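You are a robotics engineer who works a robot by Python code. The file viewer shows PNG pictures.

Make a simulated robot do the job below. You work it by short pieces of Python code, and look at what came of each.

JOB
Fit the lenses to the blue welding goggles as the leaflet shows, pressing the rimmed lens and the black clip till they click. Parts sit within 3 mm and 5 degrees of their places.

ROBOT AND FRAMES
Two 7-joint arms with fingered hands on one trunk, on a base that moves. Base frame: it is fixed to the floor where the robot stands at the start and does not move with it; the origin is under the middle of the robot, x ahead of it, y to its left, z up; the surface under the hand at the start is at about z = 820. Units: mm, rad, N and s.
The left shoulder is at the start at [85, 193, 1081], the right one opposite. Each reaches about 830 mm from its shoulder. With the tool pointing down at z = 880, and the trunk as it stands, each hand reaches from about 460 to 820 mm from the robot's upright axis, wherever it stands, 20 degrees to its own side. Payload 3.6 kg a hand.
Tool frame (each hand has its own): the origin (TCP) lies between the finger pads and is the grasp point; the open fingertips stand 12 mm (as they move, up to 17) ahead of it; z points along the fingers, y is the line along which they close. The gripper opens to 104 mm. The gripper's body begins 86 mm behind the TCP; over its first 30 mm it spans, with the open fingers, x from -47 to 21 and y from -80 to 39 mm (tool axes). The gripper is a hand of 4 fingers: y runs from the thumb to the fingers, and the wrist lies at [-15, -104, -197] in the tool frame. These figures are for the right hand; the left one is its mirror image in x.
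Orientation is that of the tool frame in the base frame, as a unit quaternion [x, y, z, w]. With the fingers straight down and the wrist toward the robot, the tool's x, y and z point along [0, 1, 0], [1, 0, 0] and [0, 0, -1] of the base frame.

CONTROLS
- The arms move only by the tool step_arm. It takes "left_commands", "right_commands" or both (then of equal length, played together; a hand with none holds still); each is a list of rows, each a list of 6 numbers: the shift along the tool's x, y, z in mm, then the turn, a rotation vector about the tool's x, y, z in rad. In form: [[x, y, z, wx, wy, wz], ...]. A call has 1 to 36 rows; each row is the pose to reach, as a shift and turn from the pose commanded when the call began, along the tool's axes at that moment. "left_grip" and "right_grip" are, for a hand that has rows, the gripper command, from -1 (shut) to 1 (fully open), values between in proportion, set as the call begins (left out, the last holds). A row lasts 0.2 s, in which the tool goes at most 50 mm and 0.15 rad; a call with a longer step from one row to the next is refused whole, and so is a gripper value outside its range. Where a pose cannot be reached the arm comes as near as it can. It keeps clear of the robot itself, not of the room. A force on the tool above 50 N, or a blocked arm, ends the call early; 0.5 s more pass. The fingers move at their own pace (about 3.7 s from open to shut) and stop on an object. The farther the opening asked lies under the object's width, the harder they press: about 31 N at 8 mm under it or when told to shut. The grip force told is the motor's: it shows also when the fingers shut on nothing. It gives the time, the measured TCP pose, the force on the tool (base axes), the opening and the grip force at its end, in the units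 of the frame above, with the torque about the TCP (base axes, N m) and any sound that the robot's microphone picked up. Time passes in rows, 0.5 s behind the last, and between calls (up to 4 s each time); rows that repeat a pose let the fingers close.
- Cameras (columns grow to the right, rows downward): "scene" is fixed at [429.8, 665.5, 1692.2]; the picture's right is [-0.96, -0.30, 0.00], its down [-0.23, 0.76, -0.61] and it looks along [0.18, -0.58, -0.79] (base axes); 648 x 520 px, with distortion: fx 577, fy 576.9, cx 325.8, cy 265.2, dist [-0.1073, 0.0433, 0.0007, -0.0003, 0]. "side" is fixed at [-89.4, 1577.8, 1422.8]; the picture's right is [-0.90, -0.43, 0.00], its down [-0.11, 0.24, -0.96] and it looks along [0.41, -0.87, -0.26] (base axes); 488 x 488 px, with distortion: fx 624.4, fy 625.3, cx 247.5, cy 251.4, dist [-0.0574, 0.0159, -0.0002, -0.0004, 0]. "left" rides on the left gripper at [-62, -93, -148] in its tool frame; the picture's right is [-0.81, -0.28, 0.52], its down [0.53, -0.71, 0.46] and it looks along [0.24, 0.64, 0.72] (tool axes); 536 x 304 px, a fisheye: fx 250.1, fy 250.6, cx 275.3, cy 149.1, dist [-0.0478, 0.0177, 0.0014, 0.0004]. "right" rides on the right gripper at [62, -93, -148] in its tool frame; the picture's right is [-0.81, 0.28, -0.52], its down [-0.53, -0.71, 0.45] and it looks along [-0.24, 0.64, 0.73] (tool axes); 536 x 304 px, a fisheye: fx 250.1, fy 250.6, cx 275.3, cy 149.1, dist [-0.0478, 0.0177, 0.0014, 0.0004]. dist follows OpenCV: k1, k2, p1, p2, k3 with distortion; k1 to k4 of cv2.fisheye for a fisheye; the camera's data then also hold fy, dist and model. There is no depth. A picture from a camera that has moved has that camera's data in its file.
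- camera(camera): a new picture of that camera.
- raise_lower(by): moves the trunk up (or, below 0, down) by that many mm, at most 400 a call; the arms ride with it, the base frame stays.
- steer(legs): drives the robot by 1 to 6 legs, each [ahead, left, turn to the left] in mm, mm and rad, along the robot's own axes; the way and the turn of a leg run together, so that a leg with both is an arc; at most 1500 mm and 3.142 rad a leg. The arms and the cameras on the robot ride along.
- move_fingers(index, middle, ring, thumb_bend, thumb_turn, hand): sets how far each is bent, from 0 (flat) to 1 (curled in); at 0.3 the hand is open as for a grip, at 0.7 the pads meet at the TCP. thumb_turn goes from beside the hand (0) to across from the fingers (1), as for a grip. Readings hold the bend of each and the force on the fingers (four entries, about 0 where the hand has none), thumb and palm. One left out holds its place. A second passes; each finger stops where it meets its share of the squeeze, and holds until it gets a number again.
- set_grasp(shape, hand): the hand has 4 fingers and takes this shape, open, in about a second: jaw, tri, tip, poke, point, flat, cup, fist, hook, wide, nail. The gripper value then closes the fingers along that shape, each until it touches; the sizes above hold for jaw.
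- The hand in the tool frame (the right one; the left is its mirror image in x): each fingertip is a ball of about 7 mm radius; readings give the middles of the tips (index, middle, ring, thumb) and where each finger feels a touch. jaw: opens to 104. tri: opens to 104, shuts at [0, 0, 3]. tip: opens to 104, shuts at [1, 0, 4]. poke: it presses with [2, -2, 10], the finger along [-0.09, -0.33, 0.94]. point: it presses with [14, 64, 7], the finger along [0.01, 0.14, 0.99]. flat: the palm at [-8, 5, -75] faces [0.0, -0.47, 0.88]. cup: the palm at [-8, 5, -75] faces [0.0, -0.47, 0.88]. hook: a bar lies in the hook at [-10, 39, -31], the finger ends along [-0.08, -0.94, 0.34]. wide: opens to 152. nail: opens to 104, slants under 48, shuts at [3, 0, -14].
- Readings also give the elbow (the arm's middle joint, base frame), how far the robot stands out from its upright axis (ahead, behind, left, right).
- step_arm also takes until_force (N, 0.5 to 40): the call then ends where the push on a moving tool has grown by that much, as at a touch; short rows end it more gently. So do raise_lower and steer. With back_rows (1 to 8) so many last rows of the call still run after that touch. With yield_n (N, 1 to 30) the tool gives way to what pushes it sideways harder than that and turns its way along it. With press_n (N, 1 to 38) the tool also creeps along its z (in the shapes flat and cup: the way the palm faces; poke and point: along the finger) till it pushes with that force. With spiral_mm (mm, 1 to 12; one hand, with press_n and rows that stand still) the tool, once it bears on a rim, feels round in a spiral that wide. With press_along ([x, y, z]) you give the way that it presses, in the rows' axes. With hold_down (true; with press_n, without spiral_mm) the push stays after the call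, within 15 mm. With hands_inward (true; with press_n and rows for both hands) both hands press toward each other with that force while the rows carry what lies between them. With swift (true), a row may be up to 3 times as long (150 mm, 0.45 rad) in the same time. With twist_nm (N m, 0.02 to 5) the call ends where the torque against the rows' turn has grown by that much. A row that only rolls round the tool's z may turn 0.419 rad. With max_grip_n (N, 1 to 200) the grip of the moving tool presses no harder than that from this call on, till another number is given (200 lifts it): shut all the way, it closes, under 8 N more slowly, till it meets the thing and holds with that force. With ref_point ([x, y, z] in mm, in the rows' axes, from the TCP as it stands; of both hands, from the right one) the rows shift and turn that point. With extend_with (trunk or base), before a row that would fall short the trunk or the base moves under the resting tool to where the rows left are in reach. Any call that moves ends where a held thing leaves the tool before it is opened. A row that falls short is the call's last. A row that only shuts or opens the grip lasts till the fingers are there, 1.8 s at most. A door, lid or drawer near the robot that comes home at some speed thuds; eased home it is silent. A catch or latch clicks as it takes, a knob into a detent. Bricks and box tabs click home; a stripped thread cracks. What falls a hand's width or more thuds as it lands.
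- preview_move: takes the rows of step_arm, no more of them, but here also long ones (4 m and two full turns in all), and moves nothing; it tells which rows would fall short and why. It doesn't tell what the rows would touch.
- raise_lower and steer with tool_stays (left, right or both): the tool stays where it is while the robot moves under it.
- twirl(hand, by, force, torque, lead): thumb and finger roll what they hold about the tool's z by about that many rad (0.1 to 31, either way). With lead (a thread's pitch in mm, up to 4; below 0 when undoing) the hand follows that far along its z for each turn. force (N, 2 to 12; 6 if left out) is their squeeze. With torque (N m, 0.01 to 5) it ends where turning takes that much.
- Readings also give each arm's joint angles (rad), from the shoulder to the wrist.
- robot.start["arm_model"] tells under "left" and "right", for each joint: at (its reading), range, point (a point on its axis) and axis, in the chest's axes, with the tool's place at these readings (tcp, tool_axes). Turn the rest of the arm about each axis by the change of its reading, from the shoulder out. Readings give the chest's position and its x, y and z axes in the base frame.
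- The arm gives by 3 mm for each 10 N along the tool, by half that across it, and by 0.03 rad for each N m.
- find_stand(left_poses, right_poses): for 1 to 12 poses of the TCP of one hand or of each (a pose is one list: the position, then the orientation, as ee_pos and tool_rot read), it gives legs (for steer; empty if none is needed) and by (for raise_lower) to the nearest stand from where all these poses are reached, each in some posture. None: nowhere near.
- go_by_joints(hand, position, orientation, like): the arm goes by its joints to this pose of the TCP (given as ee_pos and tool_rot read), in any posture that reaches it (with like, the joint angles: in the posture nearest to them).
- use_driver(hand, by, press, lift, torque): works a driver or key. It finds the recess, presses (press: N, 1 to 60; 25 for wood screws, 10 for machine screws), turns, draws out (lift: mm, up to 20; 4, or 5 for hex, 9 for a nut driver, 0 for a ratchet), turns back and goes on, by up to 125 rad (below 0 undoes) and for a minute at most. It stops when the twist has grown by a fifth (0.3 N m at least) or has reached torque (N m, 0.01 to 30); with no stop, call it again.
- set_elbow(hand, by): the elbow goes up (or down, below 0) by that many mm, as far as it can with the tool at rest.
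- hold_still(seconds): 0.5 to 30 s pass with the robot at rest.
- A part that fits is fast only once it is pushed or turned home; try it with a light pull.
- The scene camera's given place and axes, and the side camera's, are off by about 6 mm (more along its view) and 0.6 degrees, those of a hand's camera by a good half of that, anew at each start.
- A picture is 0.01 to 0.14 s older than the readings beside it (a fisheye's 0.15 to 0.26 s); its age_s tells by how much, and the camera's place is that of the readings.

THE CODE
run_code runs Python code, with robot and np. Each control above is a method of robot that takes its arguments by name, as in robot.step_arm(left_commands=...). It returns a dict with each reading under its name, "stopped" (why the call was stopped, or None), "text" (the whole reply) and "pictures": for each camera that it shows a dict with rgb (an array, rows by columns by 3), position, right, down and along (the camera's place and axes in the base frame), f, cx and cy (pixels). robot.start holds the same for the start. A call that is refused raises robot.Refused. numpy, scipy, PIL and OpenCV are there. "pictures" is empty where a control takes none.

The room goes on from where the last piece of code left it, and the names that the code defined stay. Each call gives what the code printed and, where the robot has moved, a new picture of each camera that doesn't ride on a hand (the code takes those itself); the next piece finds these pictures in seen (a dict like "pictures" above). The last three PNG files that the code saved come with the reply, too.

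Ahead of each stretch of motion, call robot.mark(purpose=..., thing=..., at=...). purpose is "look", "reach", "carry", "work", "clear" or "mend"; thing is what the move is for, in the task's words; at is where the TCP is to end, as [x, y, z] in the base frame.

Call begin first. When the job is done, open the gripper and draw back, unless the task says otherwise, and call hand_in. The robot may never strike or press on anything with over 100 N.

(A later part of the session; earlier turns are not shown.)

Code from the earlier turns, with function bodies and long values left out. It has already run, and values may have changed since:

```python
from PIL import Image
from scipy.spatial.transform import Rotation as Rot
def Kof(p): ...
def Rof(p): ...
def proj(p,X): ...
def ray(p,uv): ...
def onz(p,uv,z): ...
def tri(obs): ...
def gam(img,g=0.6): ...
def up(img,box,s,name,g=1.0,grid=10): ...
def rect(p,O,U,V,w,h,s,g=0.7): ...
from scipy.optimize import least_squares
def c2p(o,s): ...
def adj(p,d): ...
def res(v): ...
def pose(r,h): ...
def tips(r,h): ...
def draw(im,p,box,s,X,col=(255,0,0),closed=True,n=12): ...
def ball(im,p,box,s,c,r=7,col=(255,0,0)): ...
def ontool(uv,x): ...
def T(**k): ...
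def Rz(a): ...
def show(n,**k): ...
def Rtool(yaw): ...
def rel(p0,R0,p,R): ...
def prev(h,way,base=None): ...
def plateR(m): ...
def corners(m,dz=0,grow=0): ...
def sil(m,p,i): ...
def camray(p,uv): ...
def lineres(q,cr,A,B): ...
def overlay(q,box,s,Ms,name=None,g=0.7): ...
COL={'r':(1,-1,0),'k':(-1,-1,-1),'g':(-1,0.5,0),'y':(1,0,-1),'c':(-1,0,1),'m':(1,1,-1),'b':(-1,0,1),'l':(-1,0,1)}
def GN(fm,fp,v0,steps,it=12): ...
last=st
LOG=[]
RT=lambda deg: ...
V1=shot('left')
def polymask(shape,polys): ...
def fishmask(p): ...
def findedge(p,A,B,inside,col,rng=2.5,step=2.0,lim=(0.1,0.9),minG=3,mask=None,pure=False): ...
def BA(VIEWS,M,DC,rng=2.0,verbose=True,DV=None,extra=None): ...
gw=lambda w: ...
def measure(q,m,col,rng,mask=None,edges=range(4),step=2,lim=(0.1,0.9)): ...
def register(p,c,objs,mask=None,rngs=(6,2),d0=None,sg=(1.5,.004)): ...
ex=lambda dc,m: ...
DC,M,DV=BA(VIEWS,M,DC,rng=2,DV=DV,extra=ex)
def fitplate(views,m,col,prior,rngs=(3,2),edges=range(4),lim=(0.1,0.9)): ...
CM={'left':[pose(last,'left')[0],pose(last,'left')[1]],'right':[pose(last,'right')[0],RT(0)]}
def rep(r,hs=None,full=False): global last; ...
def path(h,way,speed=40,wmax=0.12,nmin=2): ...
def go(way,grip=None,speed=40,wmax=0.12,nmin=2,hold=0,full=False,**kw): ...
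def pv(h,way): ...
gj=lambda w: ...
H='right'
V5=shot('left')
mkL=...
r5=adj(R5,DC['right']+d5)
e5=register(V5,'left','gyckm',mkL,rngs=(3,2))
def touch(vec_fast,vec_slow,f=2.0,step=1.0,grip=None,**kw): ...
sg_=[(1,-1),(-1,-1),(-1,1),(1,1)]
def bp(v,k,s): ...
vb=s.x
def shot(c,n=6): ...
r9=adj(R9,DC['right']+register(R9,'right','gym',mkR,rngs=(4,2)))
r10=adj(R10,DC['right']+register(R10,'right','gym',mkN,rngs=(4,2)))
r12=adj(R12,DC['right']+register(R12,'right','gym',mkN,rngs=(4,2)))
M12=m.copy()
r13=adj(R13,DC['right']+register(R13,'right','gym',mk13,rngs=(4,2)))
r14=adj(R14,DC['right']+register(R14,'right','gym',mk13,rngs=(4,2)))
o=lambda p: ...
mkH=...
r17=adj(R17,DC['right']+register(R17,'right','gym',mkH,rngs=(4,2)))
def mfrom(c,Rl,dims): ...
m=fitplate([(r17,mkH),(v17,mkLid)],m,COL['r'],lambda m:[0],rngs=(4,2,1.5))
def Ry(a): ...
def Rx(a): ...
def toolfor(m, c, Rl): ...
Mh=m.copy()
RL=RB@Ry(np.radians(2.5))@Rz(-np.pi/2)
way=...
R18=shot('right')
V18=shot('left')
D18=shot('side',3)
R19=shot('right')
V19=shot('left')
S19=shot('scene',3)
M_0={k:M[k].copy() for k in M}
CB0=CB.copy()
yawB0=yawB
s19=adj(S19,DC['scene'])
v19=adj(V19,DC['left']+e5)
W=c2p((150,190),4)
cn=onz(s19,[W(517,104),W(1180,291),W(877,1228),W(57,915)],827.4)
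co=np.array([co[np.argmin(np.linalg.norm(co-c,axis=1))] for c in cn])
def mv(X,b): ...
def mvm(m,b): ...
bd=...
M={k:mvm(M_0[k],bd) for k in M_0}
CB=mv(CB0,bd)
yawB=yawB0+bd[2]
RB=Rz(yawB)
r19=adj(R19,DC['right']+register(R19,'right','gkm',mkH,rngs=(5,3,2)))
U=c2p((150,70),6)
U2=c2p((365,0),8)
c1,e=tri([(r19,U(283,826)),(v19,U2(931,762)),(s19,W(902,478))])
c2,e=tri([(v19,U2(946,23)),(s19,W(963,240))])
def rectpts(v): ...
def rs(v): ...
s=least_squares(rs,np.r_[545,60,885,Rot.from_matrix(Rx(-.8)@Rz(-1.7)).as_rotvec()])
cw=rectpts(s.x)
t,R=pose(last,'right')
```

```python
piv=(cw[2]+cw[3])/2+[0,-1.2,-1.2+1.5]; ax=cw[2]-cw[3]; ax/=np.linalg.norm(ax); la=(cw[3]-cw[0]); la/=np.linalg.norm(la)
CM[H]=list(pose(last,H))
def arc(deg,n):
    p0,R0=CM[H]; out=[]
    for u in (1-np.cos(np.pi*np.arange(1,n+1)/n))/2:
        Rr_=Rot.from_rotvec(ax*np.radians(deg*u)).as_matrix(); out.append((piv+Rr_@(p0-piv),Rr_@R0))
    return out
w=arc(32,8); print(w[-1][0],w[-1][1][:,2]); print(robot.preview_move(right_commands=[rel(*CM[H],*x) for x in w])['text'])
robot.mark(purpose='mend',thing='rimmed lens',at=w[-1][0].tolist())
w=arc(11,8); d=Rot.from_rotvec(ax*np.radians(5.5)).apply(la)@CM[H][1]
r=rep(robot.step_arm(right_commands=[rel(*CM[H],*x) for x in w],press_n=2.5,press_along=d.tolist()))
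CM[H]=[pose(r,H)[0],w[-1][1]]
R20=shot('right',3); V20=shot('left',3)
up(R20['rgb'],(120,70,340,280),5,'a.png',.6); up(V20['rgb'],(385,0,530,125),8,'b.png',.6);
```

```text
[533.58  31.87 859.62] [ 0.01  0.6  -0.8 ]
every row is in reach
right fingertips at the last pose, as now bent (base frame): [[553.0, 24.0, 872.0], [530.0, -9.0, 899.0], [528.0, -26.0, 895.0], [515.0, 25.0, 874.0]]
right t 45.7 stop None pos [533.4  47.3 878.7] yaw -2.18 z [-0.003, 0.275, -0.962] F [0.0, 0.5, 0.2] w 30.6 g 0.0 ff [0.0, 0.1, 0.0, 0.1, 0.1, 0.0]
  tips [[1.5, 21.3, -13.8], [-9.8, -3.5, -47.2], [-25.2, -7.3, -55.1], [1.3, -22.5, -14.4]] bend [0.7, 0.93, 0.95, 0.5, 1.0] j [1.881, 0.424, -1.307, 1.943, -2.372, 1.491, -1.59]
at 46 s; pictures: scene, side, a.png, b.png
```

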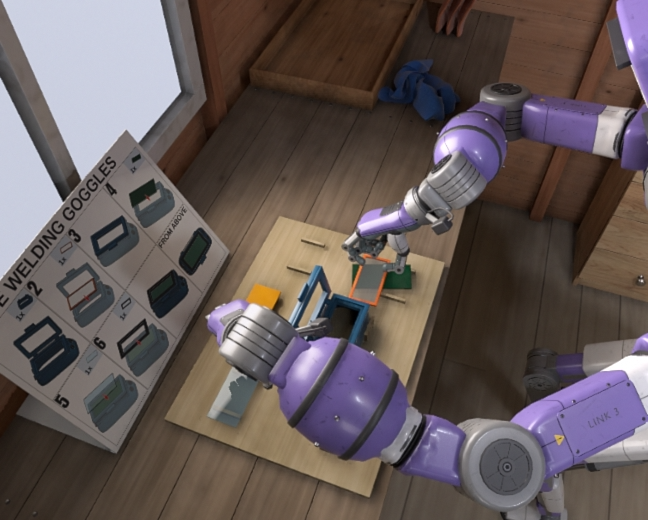

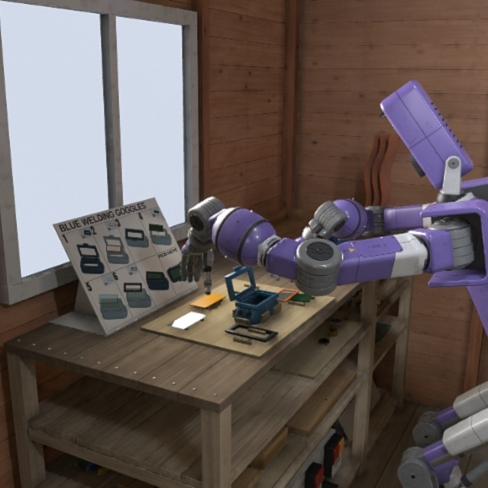

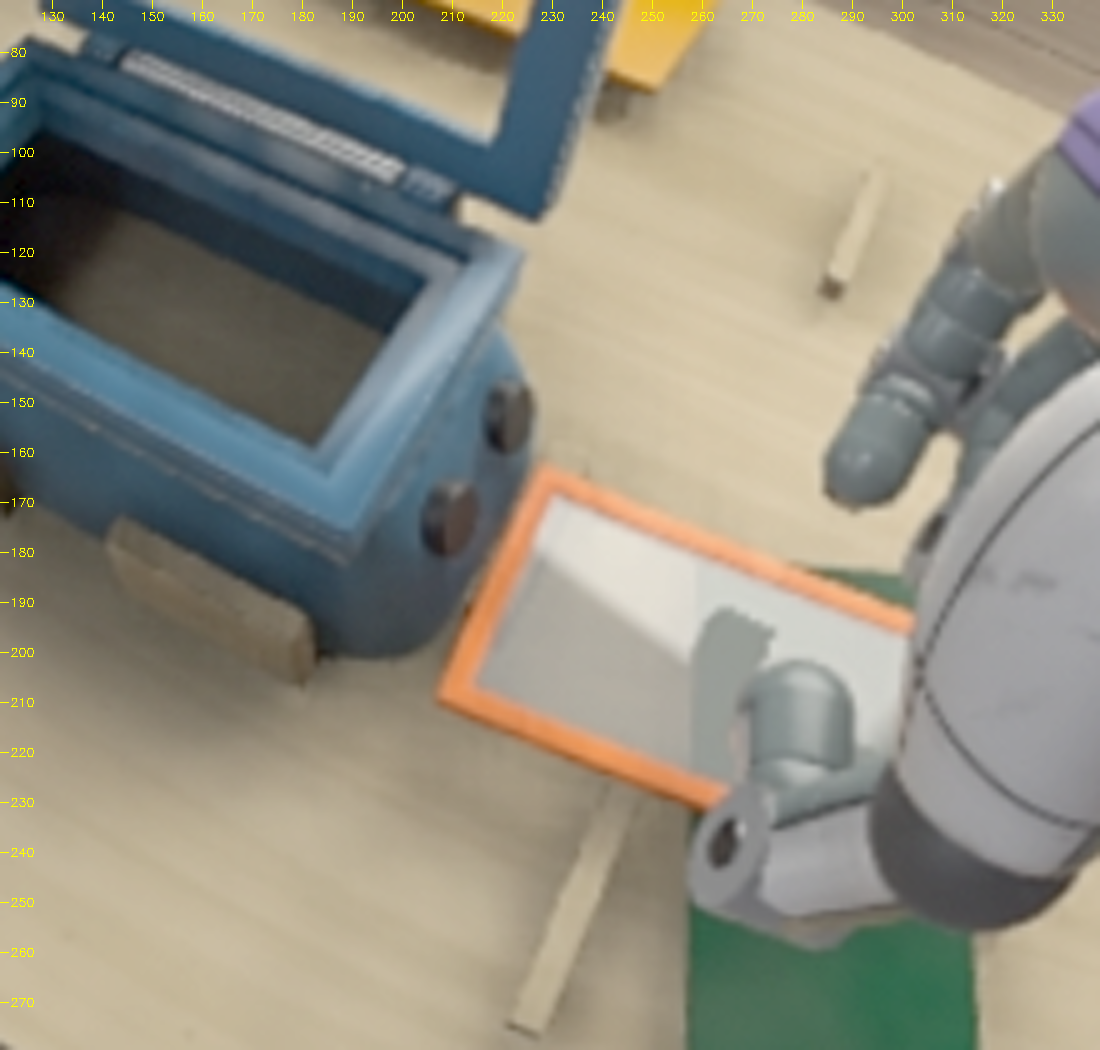

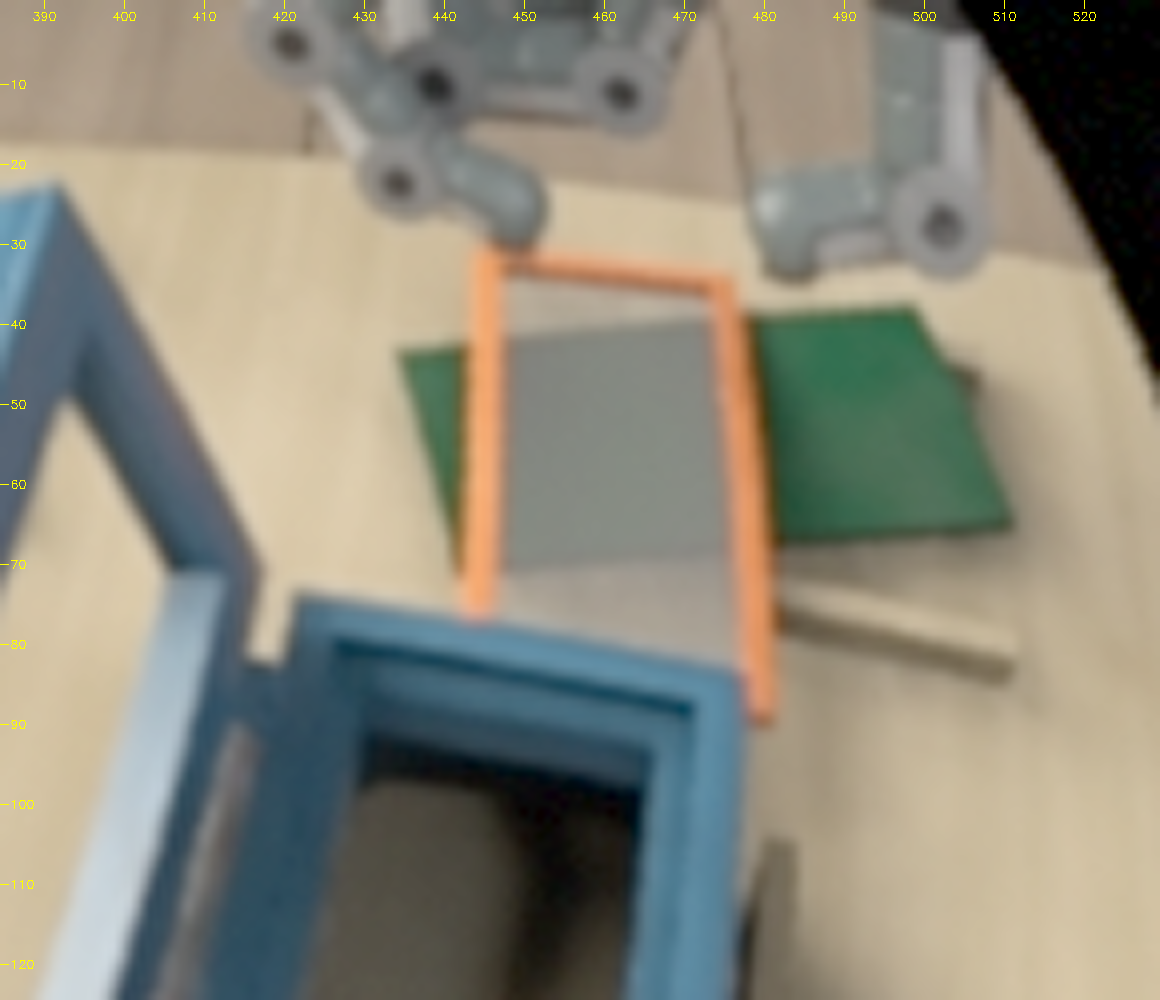

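```python
print([(i,l['clock']) for i,l in enumerate(LOG)])
def logat(t): return [l for l in LOG if abs(l['clock']-t)<.01][-1]
prs=[(r5,14.9),(r9,20.0),(r10,22.8),(r12,27.8),(r13,28.8),(r14,32.1),(r17,40.5)]
Cs=Rot.from_matrix([Rof(q)@pose(logat(t),'right')[1] for q,t in prs]); Cm=Cs.mean(); print(np.degrees((Cm.inv()*Cs).as_rotvec()))
CT={'right':(np.array([62.5,-96.8,-150.0]),Cm.as_matrix())}
def vtool(q,h):
    c,C=CT[h]; R=Rof(q).T@C; return q['position']-R@c,R
for (q,t_),mm in [(prs[3],M12),(prs[6],Mh)]:
    t,R=vtool(q,'right'); print((corners(mm)-t)@R,t-pose(logat(t_),'right')[0])
R20=shot('right'); V20=shot('left'); S20=shot('scene',3)
mk20=polymask((304,536),[[(536,80),(335,80),(312,105),(281,160),(286,174),(300,174),(299,200),(280,198),(264,208),(254,240),(258,256),(288,262),(330,258),(400,303),(536,303)]])|fishmask(V1)
v20=adj(V20,DC['left']+e5); s20=adj(S20,DC['scene'])
r20=adj(R20,DC['right']+register(R20,'right','gkm',mk20,rngs=(5,3,2)))
X1=c2p((120,70),5); X2=c2p((385,0),8)
print(tri([(r20,X1(440,697)),(v20,X2(777,722))]),onz(v20,[X2(733,277),X2(475,248)],841))
m=np.array([540,46,843.5,0.05,0,np.radians(-93.5),107.9,51,1.2])
m=fitplate([(r20,mk20),(v20,None)],m,COL['r'],lambda m:[0],rngs=(5,3,1.5)); Ms=m; print(corners(m))
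overlay(r20,(120,70,340,280),5,[m,M['g']],'a.png'); overlay(v20,(385,0,530,125),8,[m,M['g']],'b.png');
print(vtool(r20,'right')[0]-pose(last,'right')[0])
```

```text
[(0, 0.9), (1, 4.7), (2, 6.4), (3, 7.2), (4, 8.1), (5, 10.1), (6, 11.0), (7, 14.9), (8, 17.2), (9, 18.9), (10, 20.0), (11, 21.1), (12, 22.8), (13, 25.5), (14, 27.8), (15, 28.8), (16, 32.1), (17, 33.8), (18, 34.3), (19, 35.1), (20, 36.1), (21, 38.0), (22, 39.3), (23, 40.5), (24, 43.8), (25, 45.7)]
[[-0.18 -0.04 -0.14]
 [-0.03 -0.11  0.09]
 [ 0.05 -0.   -0.03]
 [ 0.07 -0.02 -0.07]
 [ 0.04  0.19 -0.02]
 [ 0.04  0.06  0.16]
 [ 0.01 -0.08  0.02]]
[[-34.23 -25.83  -7.7 ]
 [-34.15  25.16  -6.82]
 [ 73.75  25.01  -7.01]
 [ 73.67 -25.98  -7.9 ]] [ 1.86  0.74 -1.82]
[[-31.05 -23.59 -10.07]
 [-30.38  27.4  -10.13]
 [ 77.12  25.99  -0.95]
 [ 76.45 -25.    -0.89]] [ 1.92  1.03 -1.86]
reg [-1.83 -0.27 -0.79] [-0.19  0.19 -0.11] world [-0.74  1.85  0.27] 0.28407603444357515
(array([516.89,  94.76, 842.98]), [array([-0.6,  0.5]), array([-0.4, -0.4])]) [[516.21 -12.41 841.  ]
 [567.18 -13.7  841.  ]]
fit [541.33  41.11 843.49] [  1.08  -0.72 -90.84] sd [0.06 0.06 0.12] [0.17 0.2  0.12] res 0.09968920690650168 [(1, 31), (2, 20), (3, 20), (0, 13), (1, 21), (3, 22)]
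[[515.05 -12.45 842.16]
 [566.04 -13.21 842.78]
 [567.61  94.66 844.83]
 [516.62  95.42 844.21]]
[2.47 1.04 0.89]
at 46 s; pictures: a.png, b.png
```

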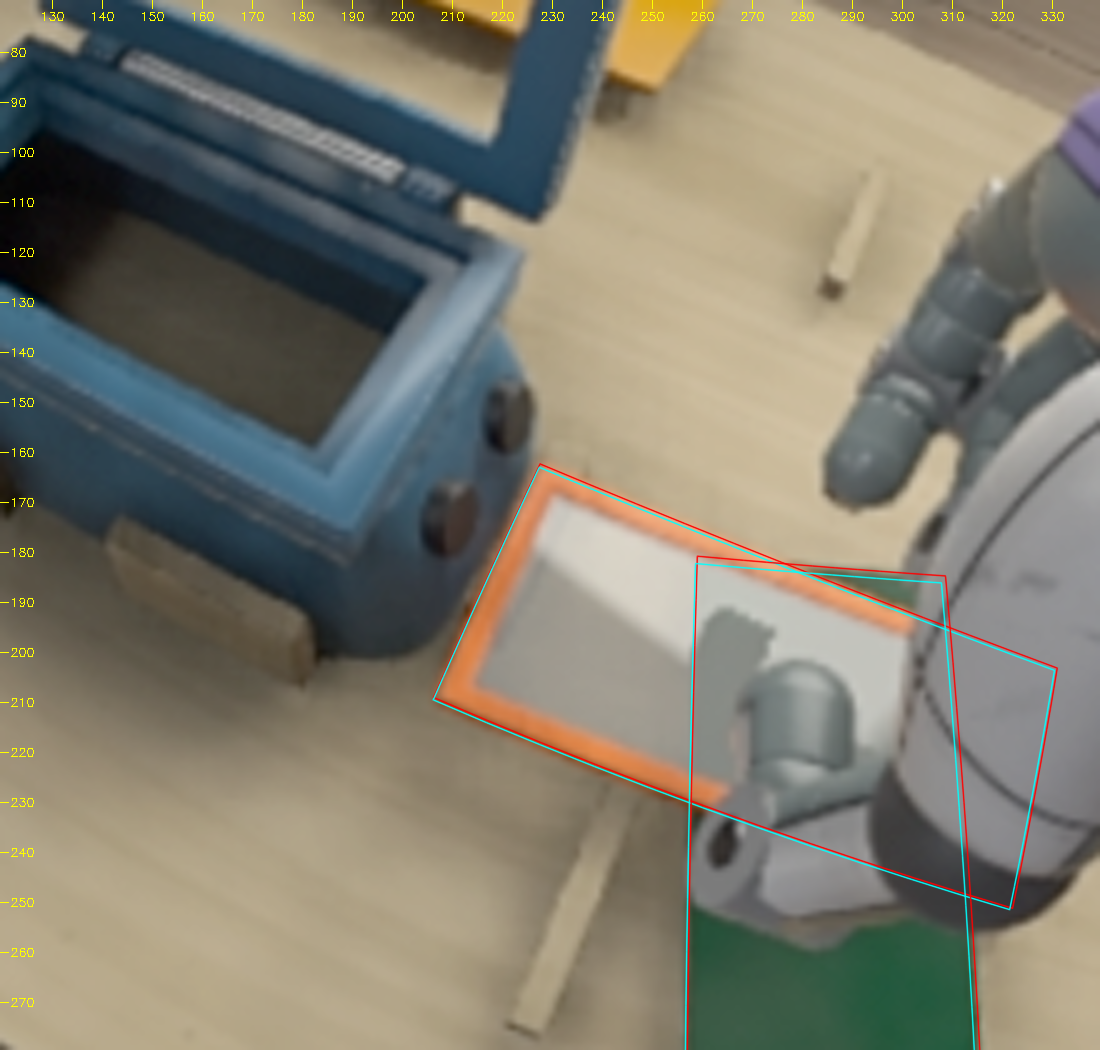

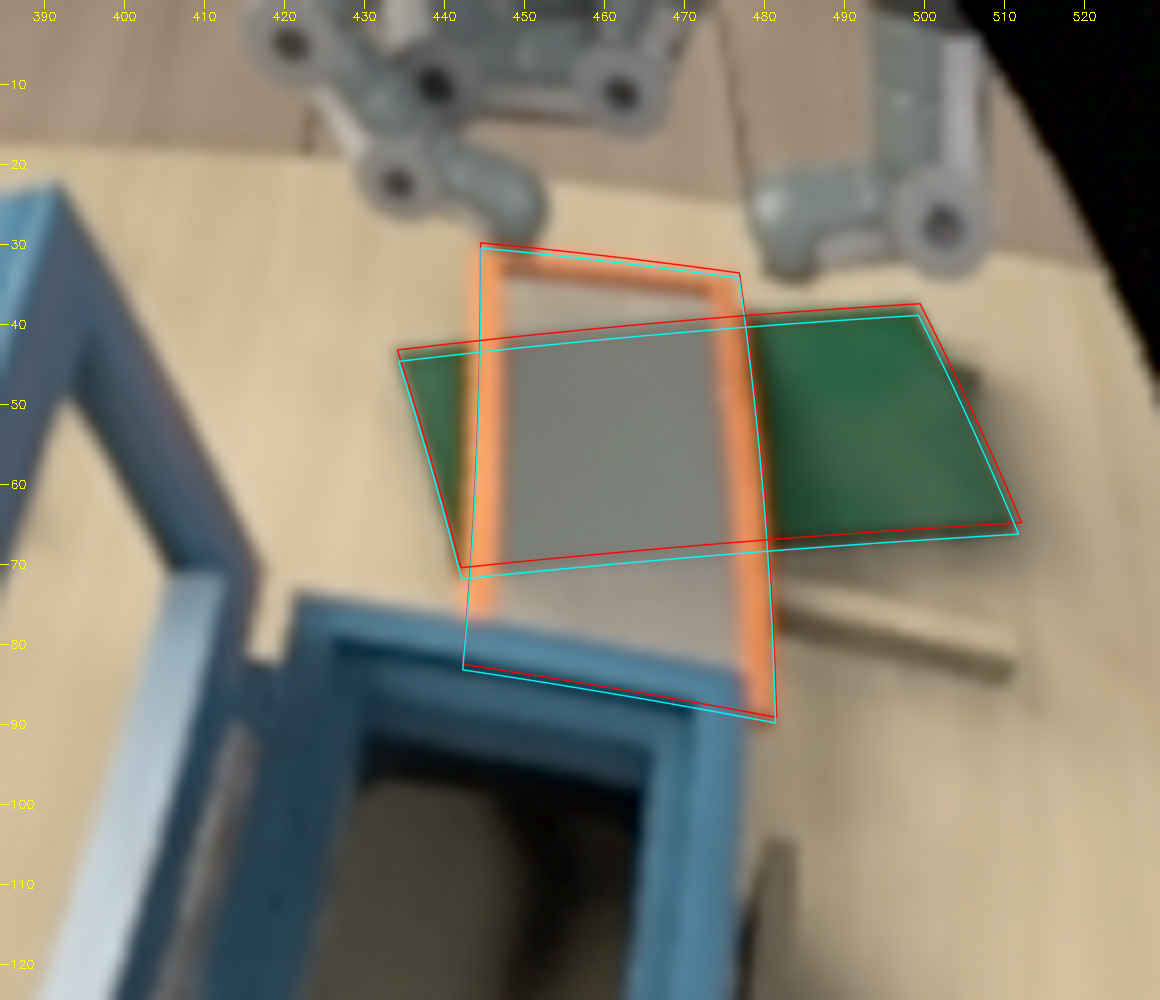

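```python
Rn=Rx(np.radians(2))@RT(-1.0)
robot.mark(purpose='mend',thing='rimmed lens',at=[539,39,835])
r=go([(np.array([539.4,38.8,845]),Rn)],grip=gj(42.5),speed=12,wmax=0.08,hold=1)
R21=shot('right'); V21=shot('left'); v21=adj(V21,DC['left']+e5)
r21=adj(R21,DC['right']+register(R21,'right','gkm',mkH,rngs=(5,3,2)))
m=fitplate([(r21,mkH),(v21,None)],Ms,COL['r'],lambda m:[0],rngs=(4,2,1.5)); t,R=vtool(r21,'right'); print((corners(m)-t)@R,t-pose(last,H)[0])
def gog(im,q,box,s):
    for k in range(3): draw(im,q,np.array(box),s,[bp(np.r_[CB,yawB,vb[4:]],k,x) for x in sg_],(0,255,0))
box=(60,20,340,300); im=overlay(r21,box,4,[m,M['g'],M['m'],M['k']]); gog(im,r21,box,4); Image.fromarray(im).save('a.png')
box=(380,0,530,210); im=overlay(v21,box,7,[m,M['g']]); gog(im,v21,box,7); Image.fromarray(im).save('b.png')
```

```text
right t 47.2 stop None pos [539.6  38.8 845. ] yaw -0.81 z [-0.003, 0.034, -0.999] F [0.9, -0.1, -0.2] w 43.2 g 0.1 ff [0.0, 0.0, 0.1, 0.0, 0.0, 0.0]
  tips [[0.8, 27.5, -14.4], [-9.8, -3.5, -47.2], [-25.2, -7.3, -55.1], [1.8, -29.4, -14.7]] bend [0.63, 0.93, 0.95, 0.41, 1.0] j [1.927, 0.323, -1.433, 1.831, -2.407, 1.593, -1.677]
reg [-1.06  1.03  0.39] [ 0.06 -0.41  0.4 ] world [-0.77  0.26 -1.29] 0.1882823530923194
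fit [542.15  41.6  842.36] [  0.25  -1.79 -91.18] sd [0.08 0.04 0.15] [0.19 0.2  0.12] res 0.20954502449029044 [(1, 37), (2, 24), (3, 26), (0, 7), (1, 21), (2, 9), (3, 22)]
[[-53.26 -26.39   1.77]
 [-53.47  24.58  -0.01]
 [ 54.35  25.18   3.99]
 [ 54.57 -25.79   5.78]] [3.16 2.12 0.22]
at 47 s; pictures: scene, side, a.png, b.png
```

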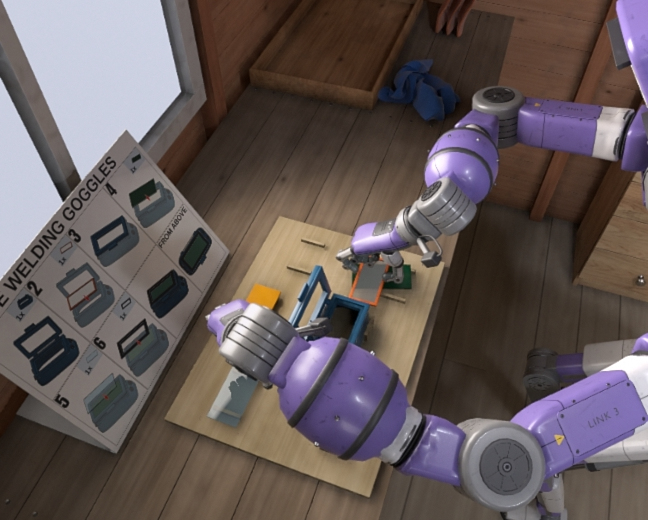

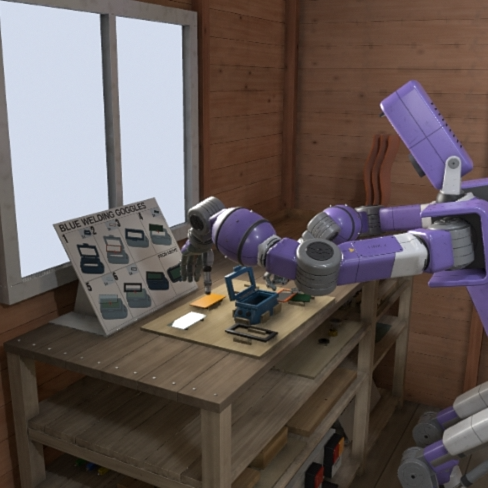

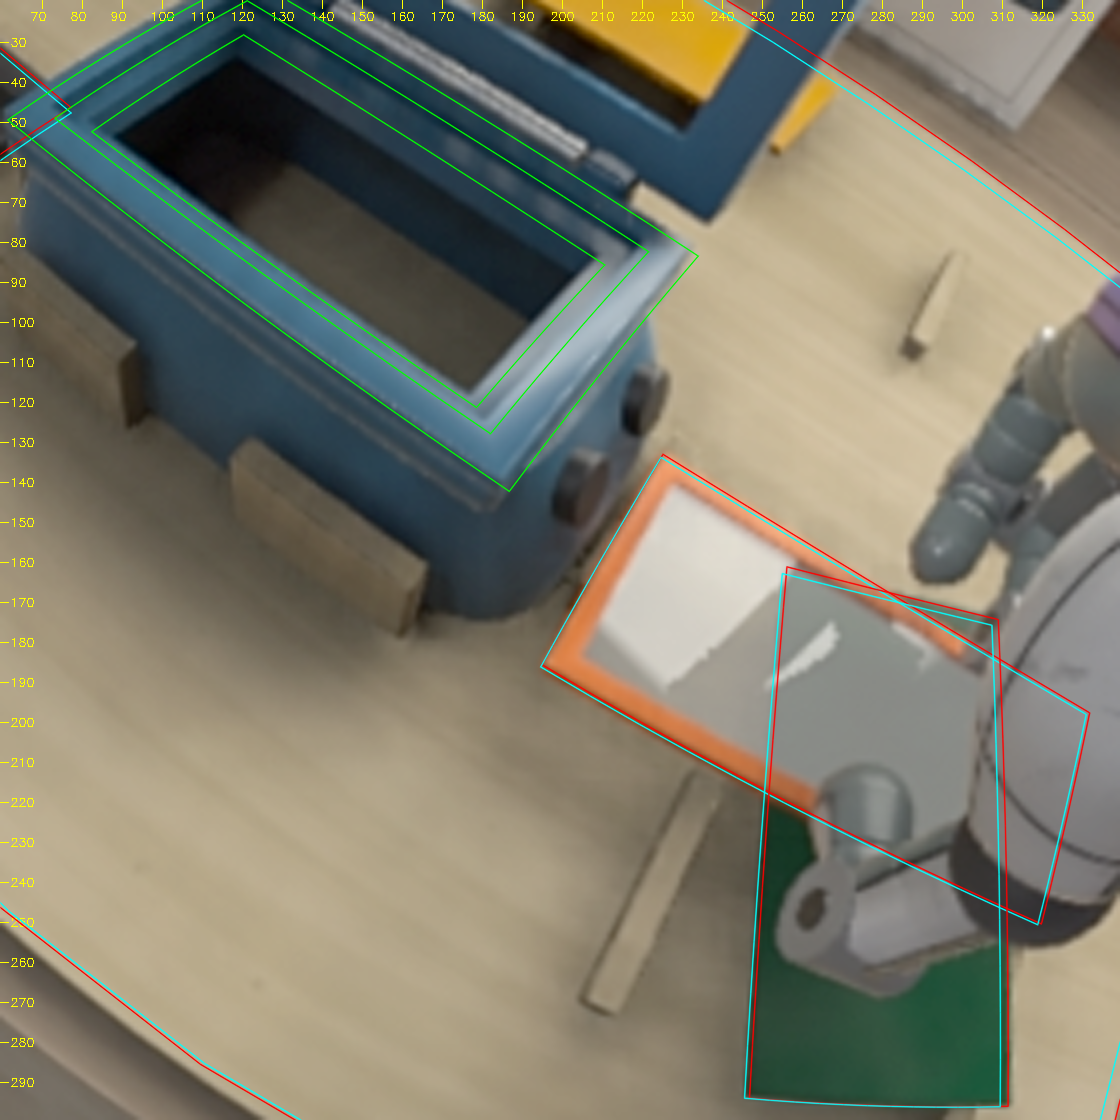

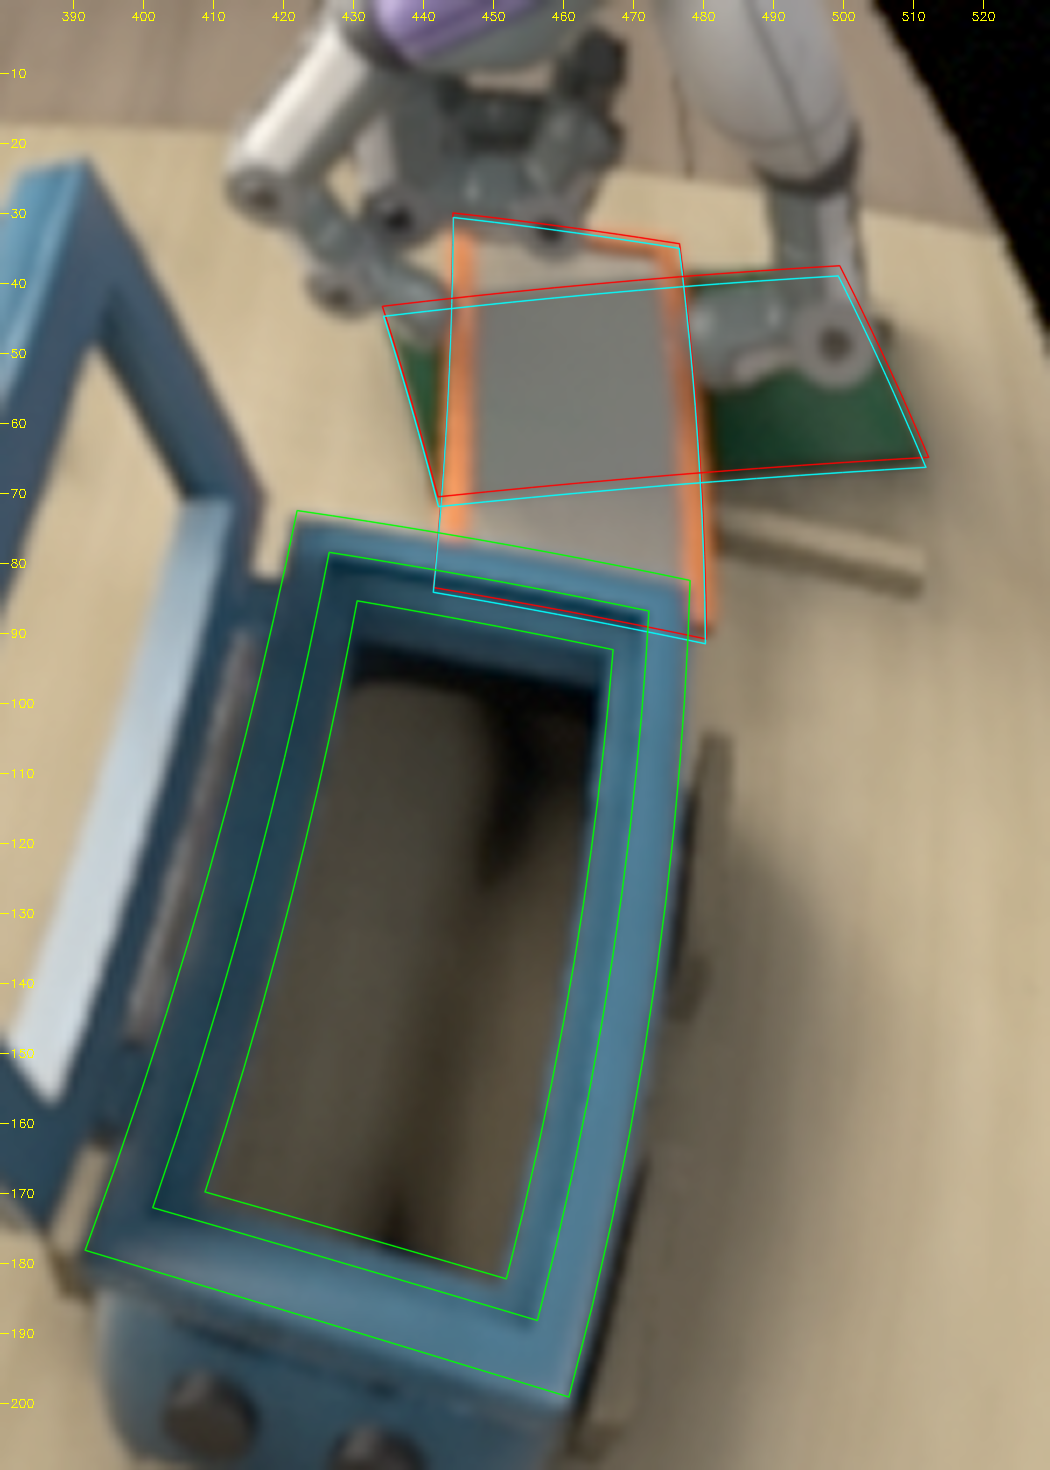

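```python
r=touch([0,0,-4],[0,0,-9],step=0.8,f=1.2)
R22=shot('right'); V22=shot('left')
def toolcam(p,h):
    c,C=CT[h]; q=dict(p); Fl=RT(0); q['position']=Fl@c; q['right'],q['down'],q['along']=C@Fl.T; return q   # frame: x ahead (tool y), y left (tool x), z up, origin TCP
q=toolcam(R22,'right')
m=fitplate([(q,mkH)],np.array([0,0,6.2,0,0,-np.pi/2,107.9,51,1.2]),COL['r'],lambda m:[(m[2]-6.2)/.1,m[4]/.01,m[3]/.02],rngs=(5,2,1.5)); print(corners(m))
overlay(q,(170,100,340,280),6,[m],'a.png'); up(V22['rgb'],(405,10,520,100),10,'b.png',.6);
```

```text
right t 49.6 stop stopped in row 9 (right hand): the force on the tool changed by as much as was asked; the commanded pose now lies on the row's line, as far along as the tool got pos [539.8  38.5 838.4] yaw -0.97 z [-0.003, 0.034, -0.999] F [-0.3, 0.0, -0.2] w 43.2 g 0.0 ff [0.3, 0.0, 0.0, 0.0, 0.2, 0.1]
  tips [[0.8, 27.5, -14.4], [-9.8, -3.5, -47.2], [-25.2, -7.3, -55.1], [1.8, -29.4, -14.7]] bend [0.63, 0.93, 0.95, 0.41, 1.0] j [1.915, 0.326, -1.443, 1.833, -2.421, 1.583, -1.672]
   {'stopped in row 9 (right hand)': "the force on the tool changed by as much as was asked; the commanded pose now lies on the row's line, as far along as the tool got"}
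fit [-0.32  1.65  6.2 ] [  0.64   0.02 -89.39] sd [0.08 0.04 0.1 ] [0.26 0.14 0.16] res 0.10123169020063372 [(1, 32), (2, 24), (3, 24)]
[[-25.24 -52.57   5.6 ]
 [ 25.75 -52.02   5.59]
 [ 24.6   55.87   6.79]
 [-26.39  55.32   6.81]]
at 50 s; pictures: scene, side, a.png, b.png
```

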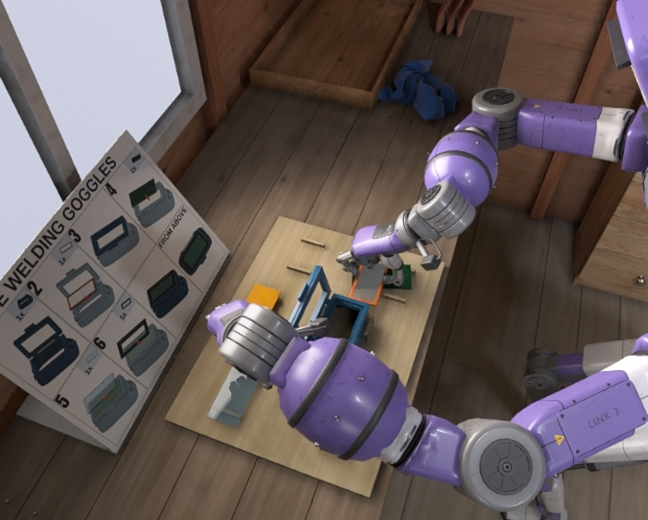

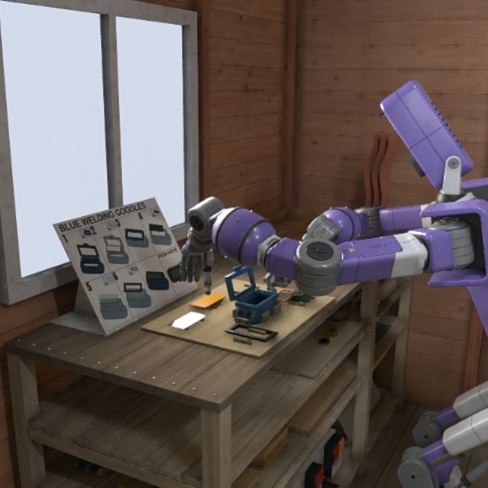

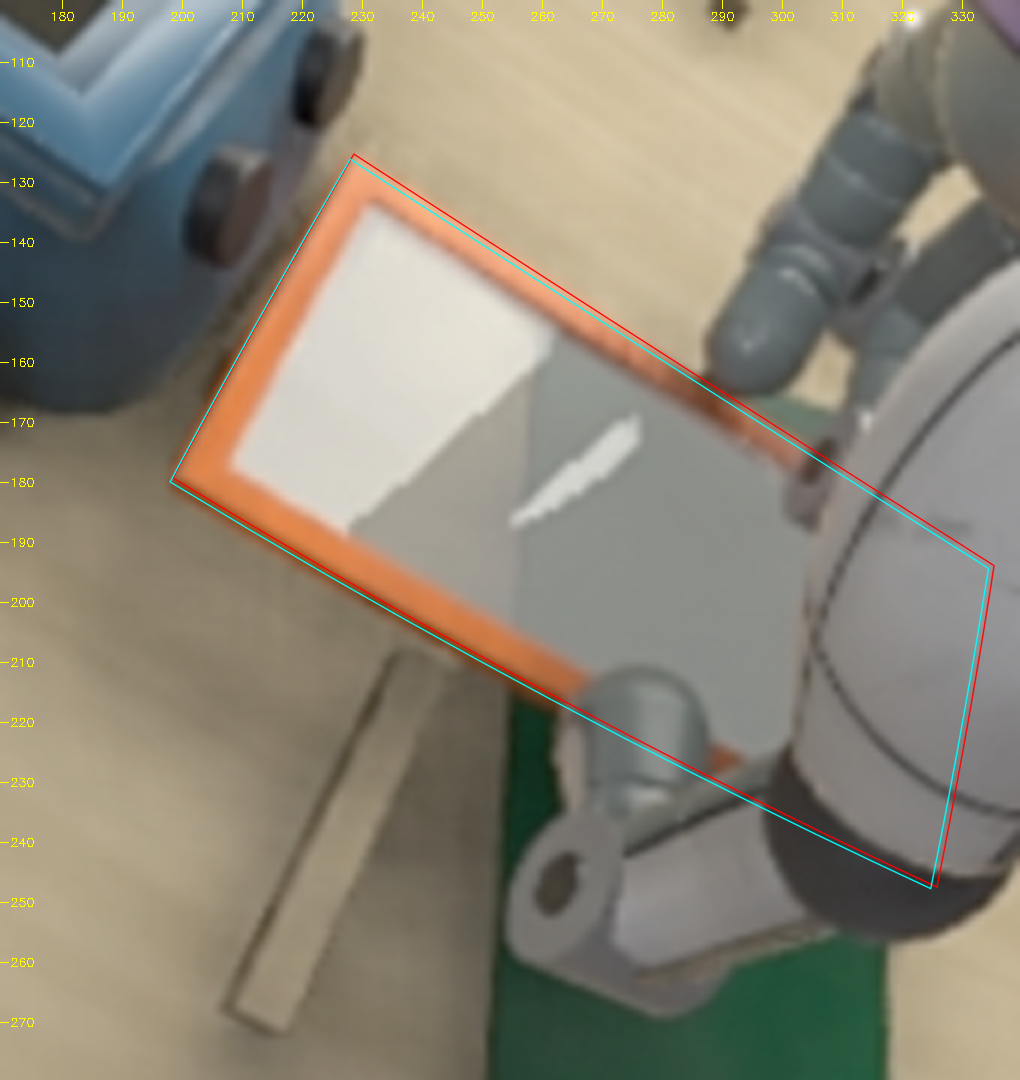

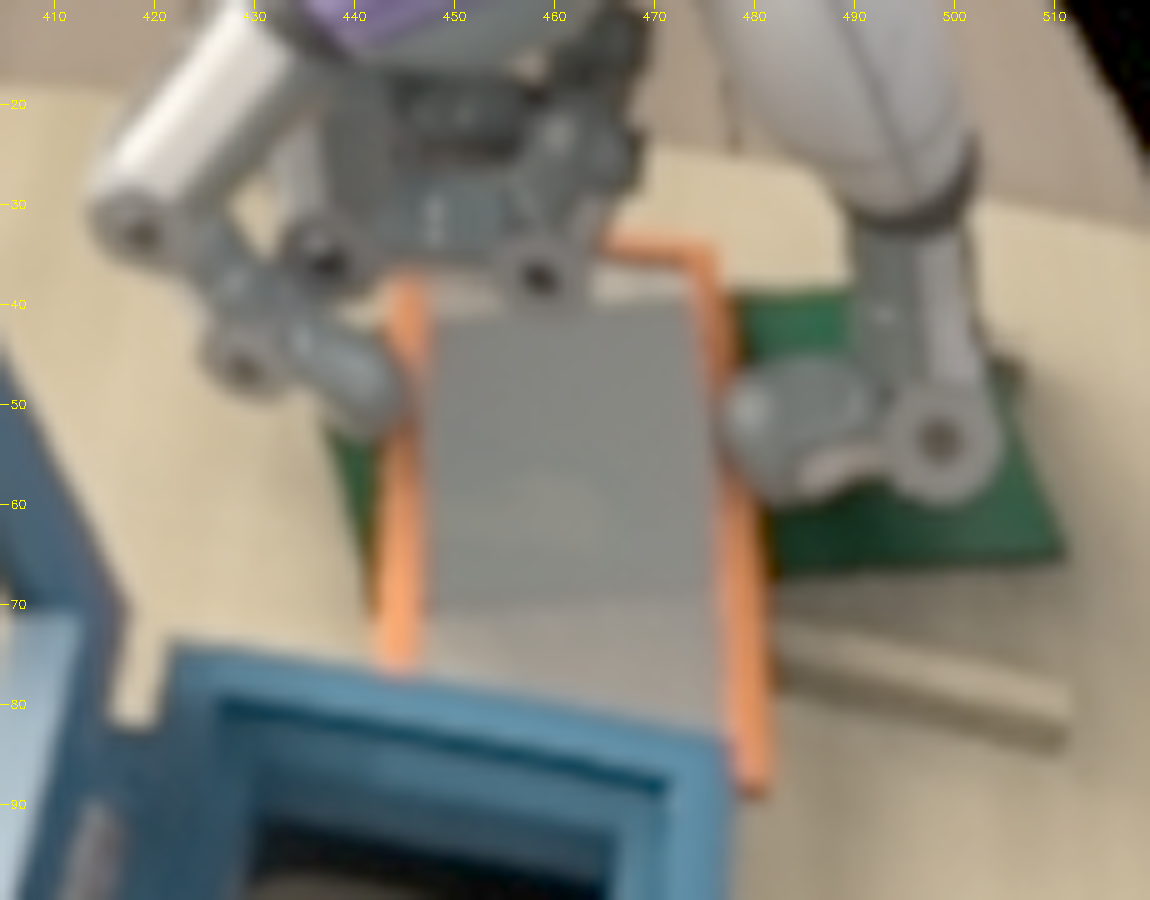

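```python
rows=[[0,0,-0.6,0,0,0]]*2+[[0,0,1.0,0,0,0],[0,0,2.4,0,0,0],[0,0,2.4,0,0,0]]
r=rep(robot.step_arm(right_commands=rows,right_grip=gj(49))); CM[H][0]=CM[H][0]+[0,0,-2.4]
R23=shot('right'); V23=shot('left')
q=toolcam(R23,'right')
m=fitplate([(q,mkH)],np.array([0,1.6,8.5,0,0,-np.pi/2,107.9,51,1.2]),COL['r'],lambda m:[(m[0]+.3)/.1,(m[1]-1.65)/.1,m[4]/.01,m[3]/.02],rngs=(4,2,1.5)); print(corners(m))
overlay(q,(170,100,340,280),6,[m],'a.png'); 
Image.fromarray(np.vstack([up(V['rgb'],(405,25,520,75),10,None,.6) for V in (V21,V22,V23)])).save('b.png')
```

```text
right t 51.0 stop None pos [540.1  39.5 836.7] yaw -0.97 z [-0.003, 0.034, -0.999] F [0.6, 0.0, 0.3] w 49.2 g 0.1 ff [0.0, 0.0, 0.1, 0.0, 0.0, 0.0]
  tips [[1.0, 32.5, -12.9], [-9.8, -3.5, -47.2], [-25.2, -7.3, -55.1], [0.8, -31.8, -14.3]] bend [0.59, 0.93, 0.95, 0.38, 1.0] j [1.911, 0.325, -1.449, 1.831, -2.426, 1.581, -1.669]
fit [-0.35  1.23  7.77] [  2.08  -0.53 -88.12] sd [0.1  0.08 0.19] [0.37 0.19 0.24] res 0.11547355646252358 [(1, 27), (2, 25), (3, 23)]
[[-24.06 -53.48   5.56]
 [ 26.91 -51.82   6.09]
 [ 23.36  55.95   9.98]
 [-27.61  54.29   9.45]]
at 51 s; pictures: scene, side, a.png, b.png
```

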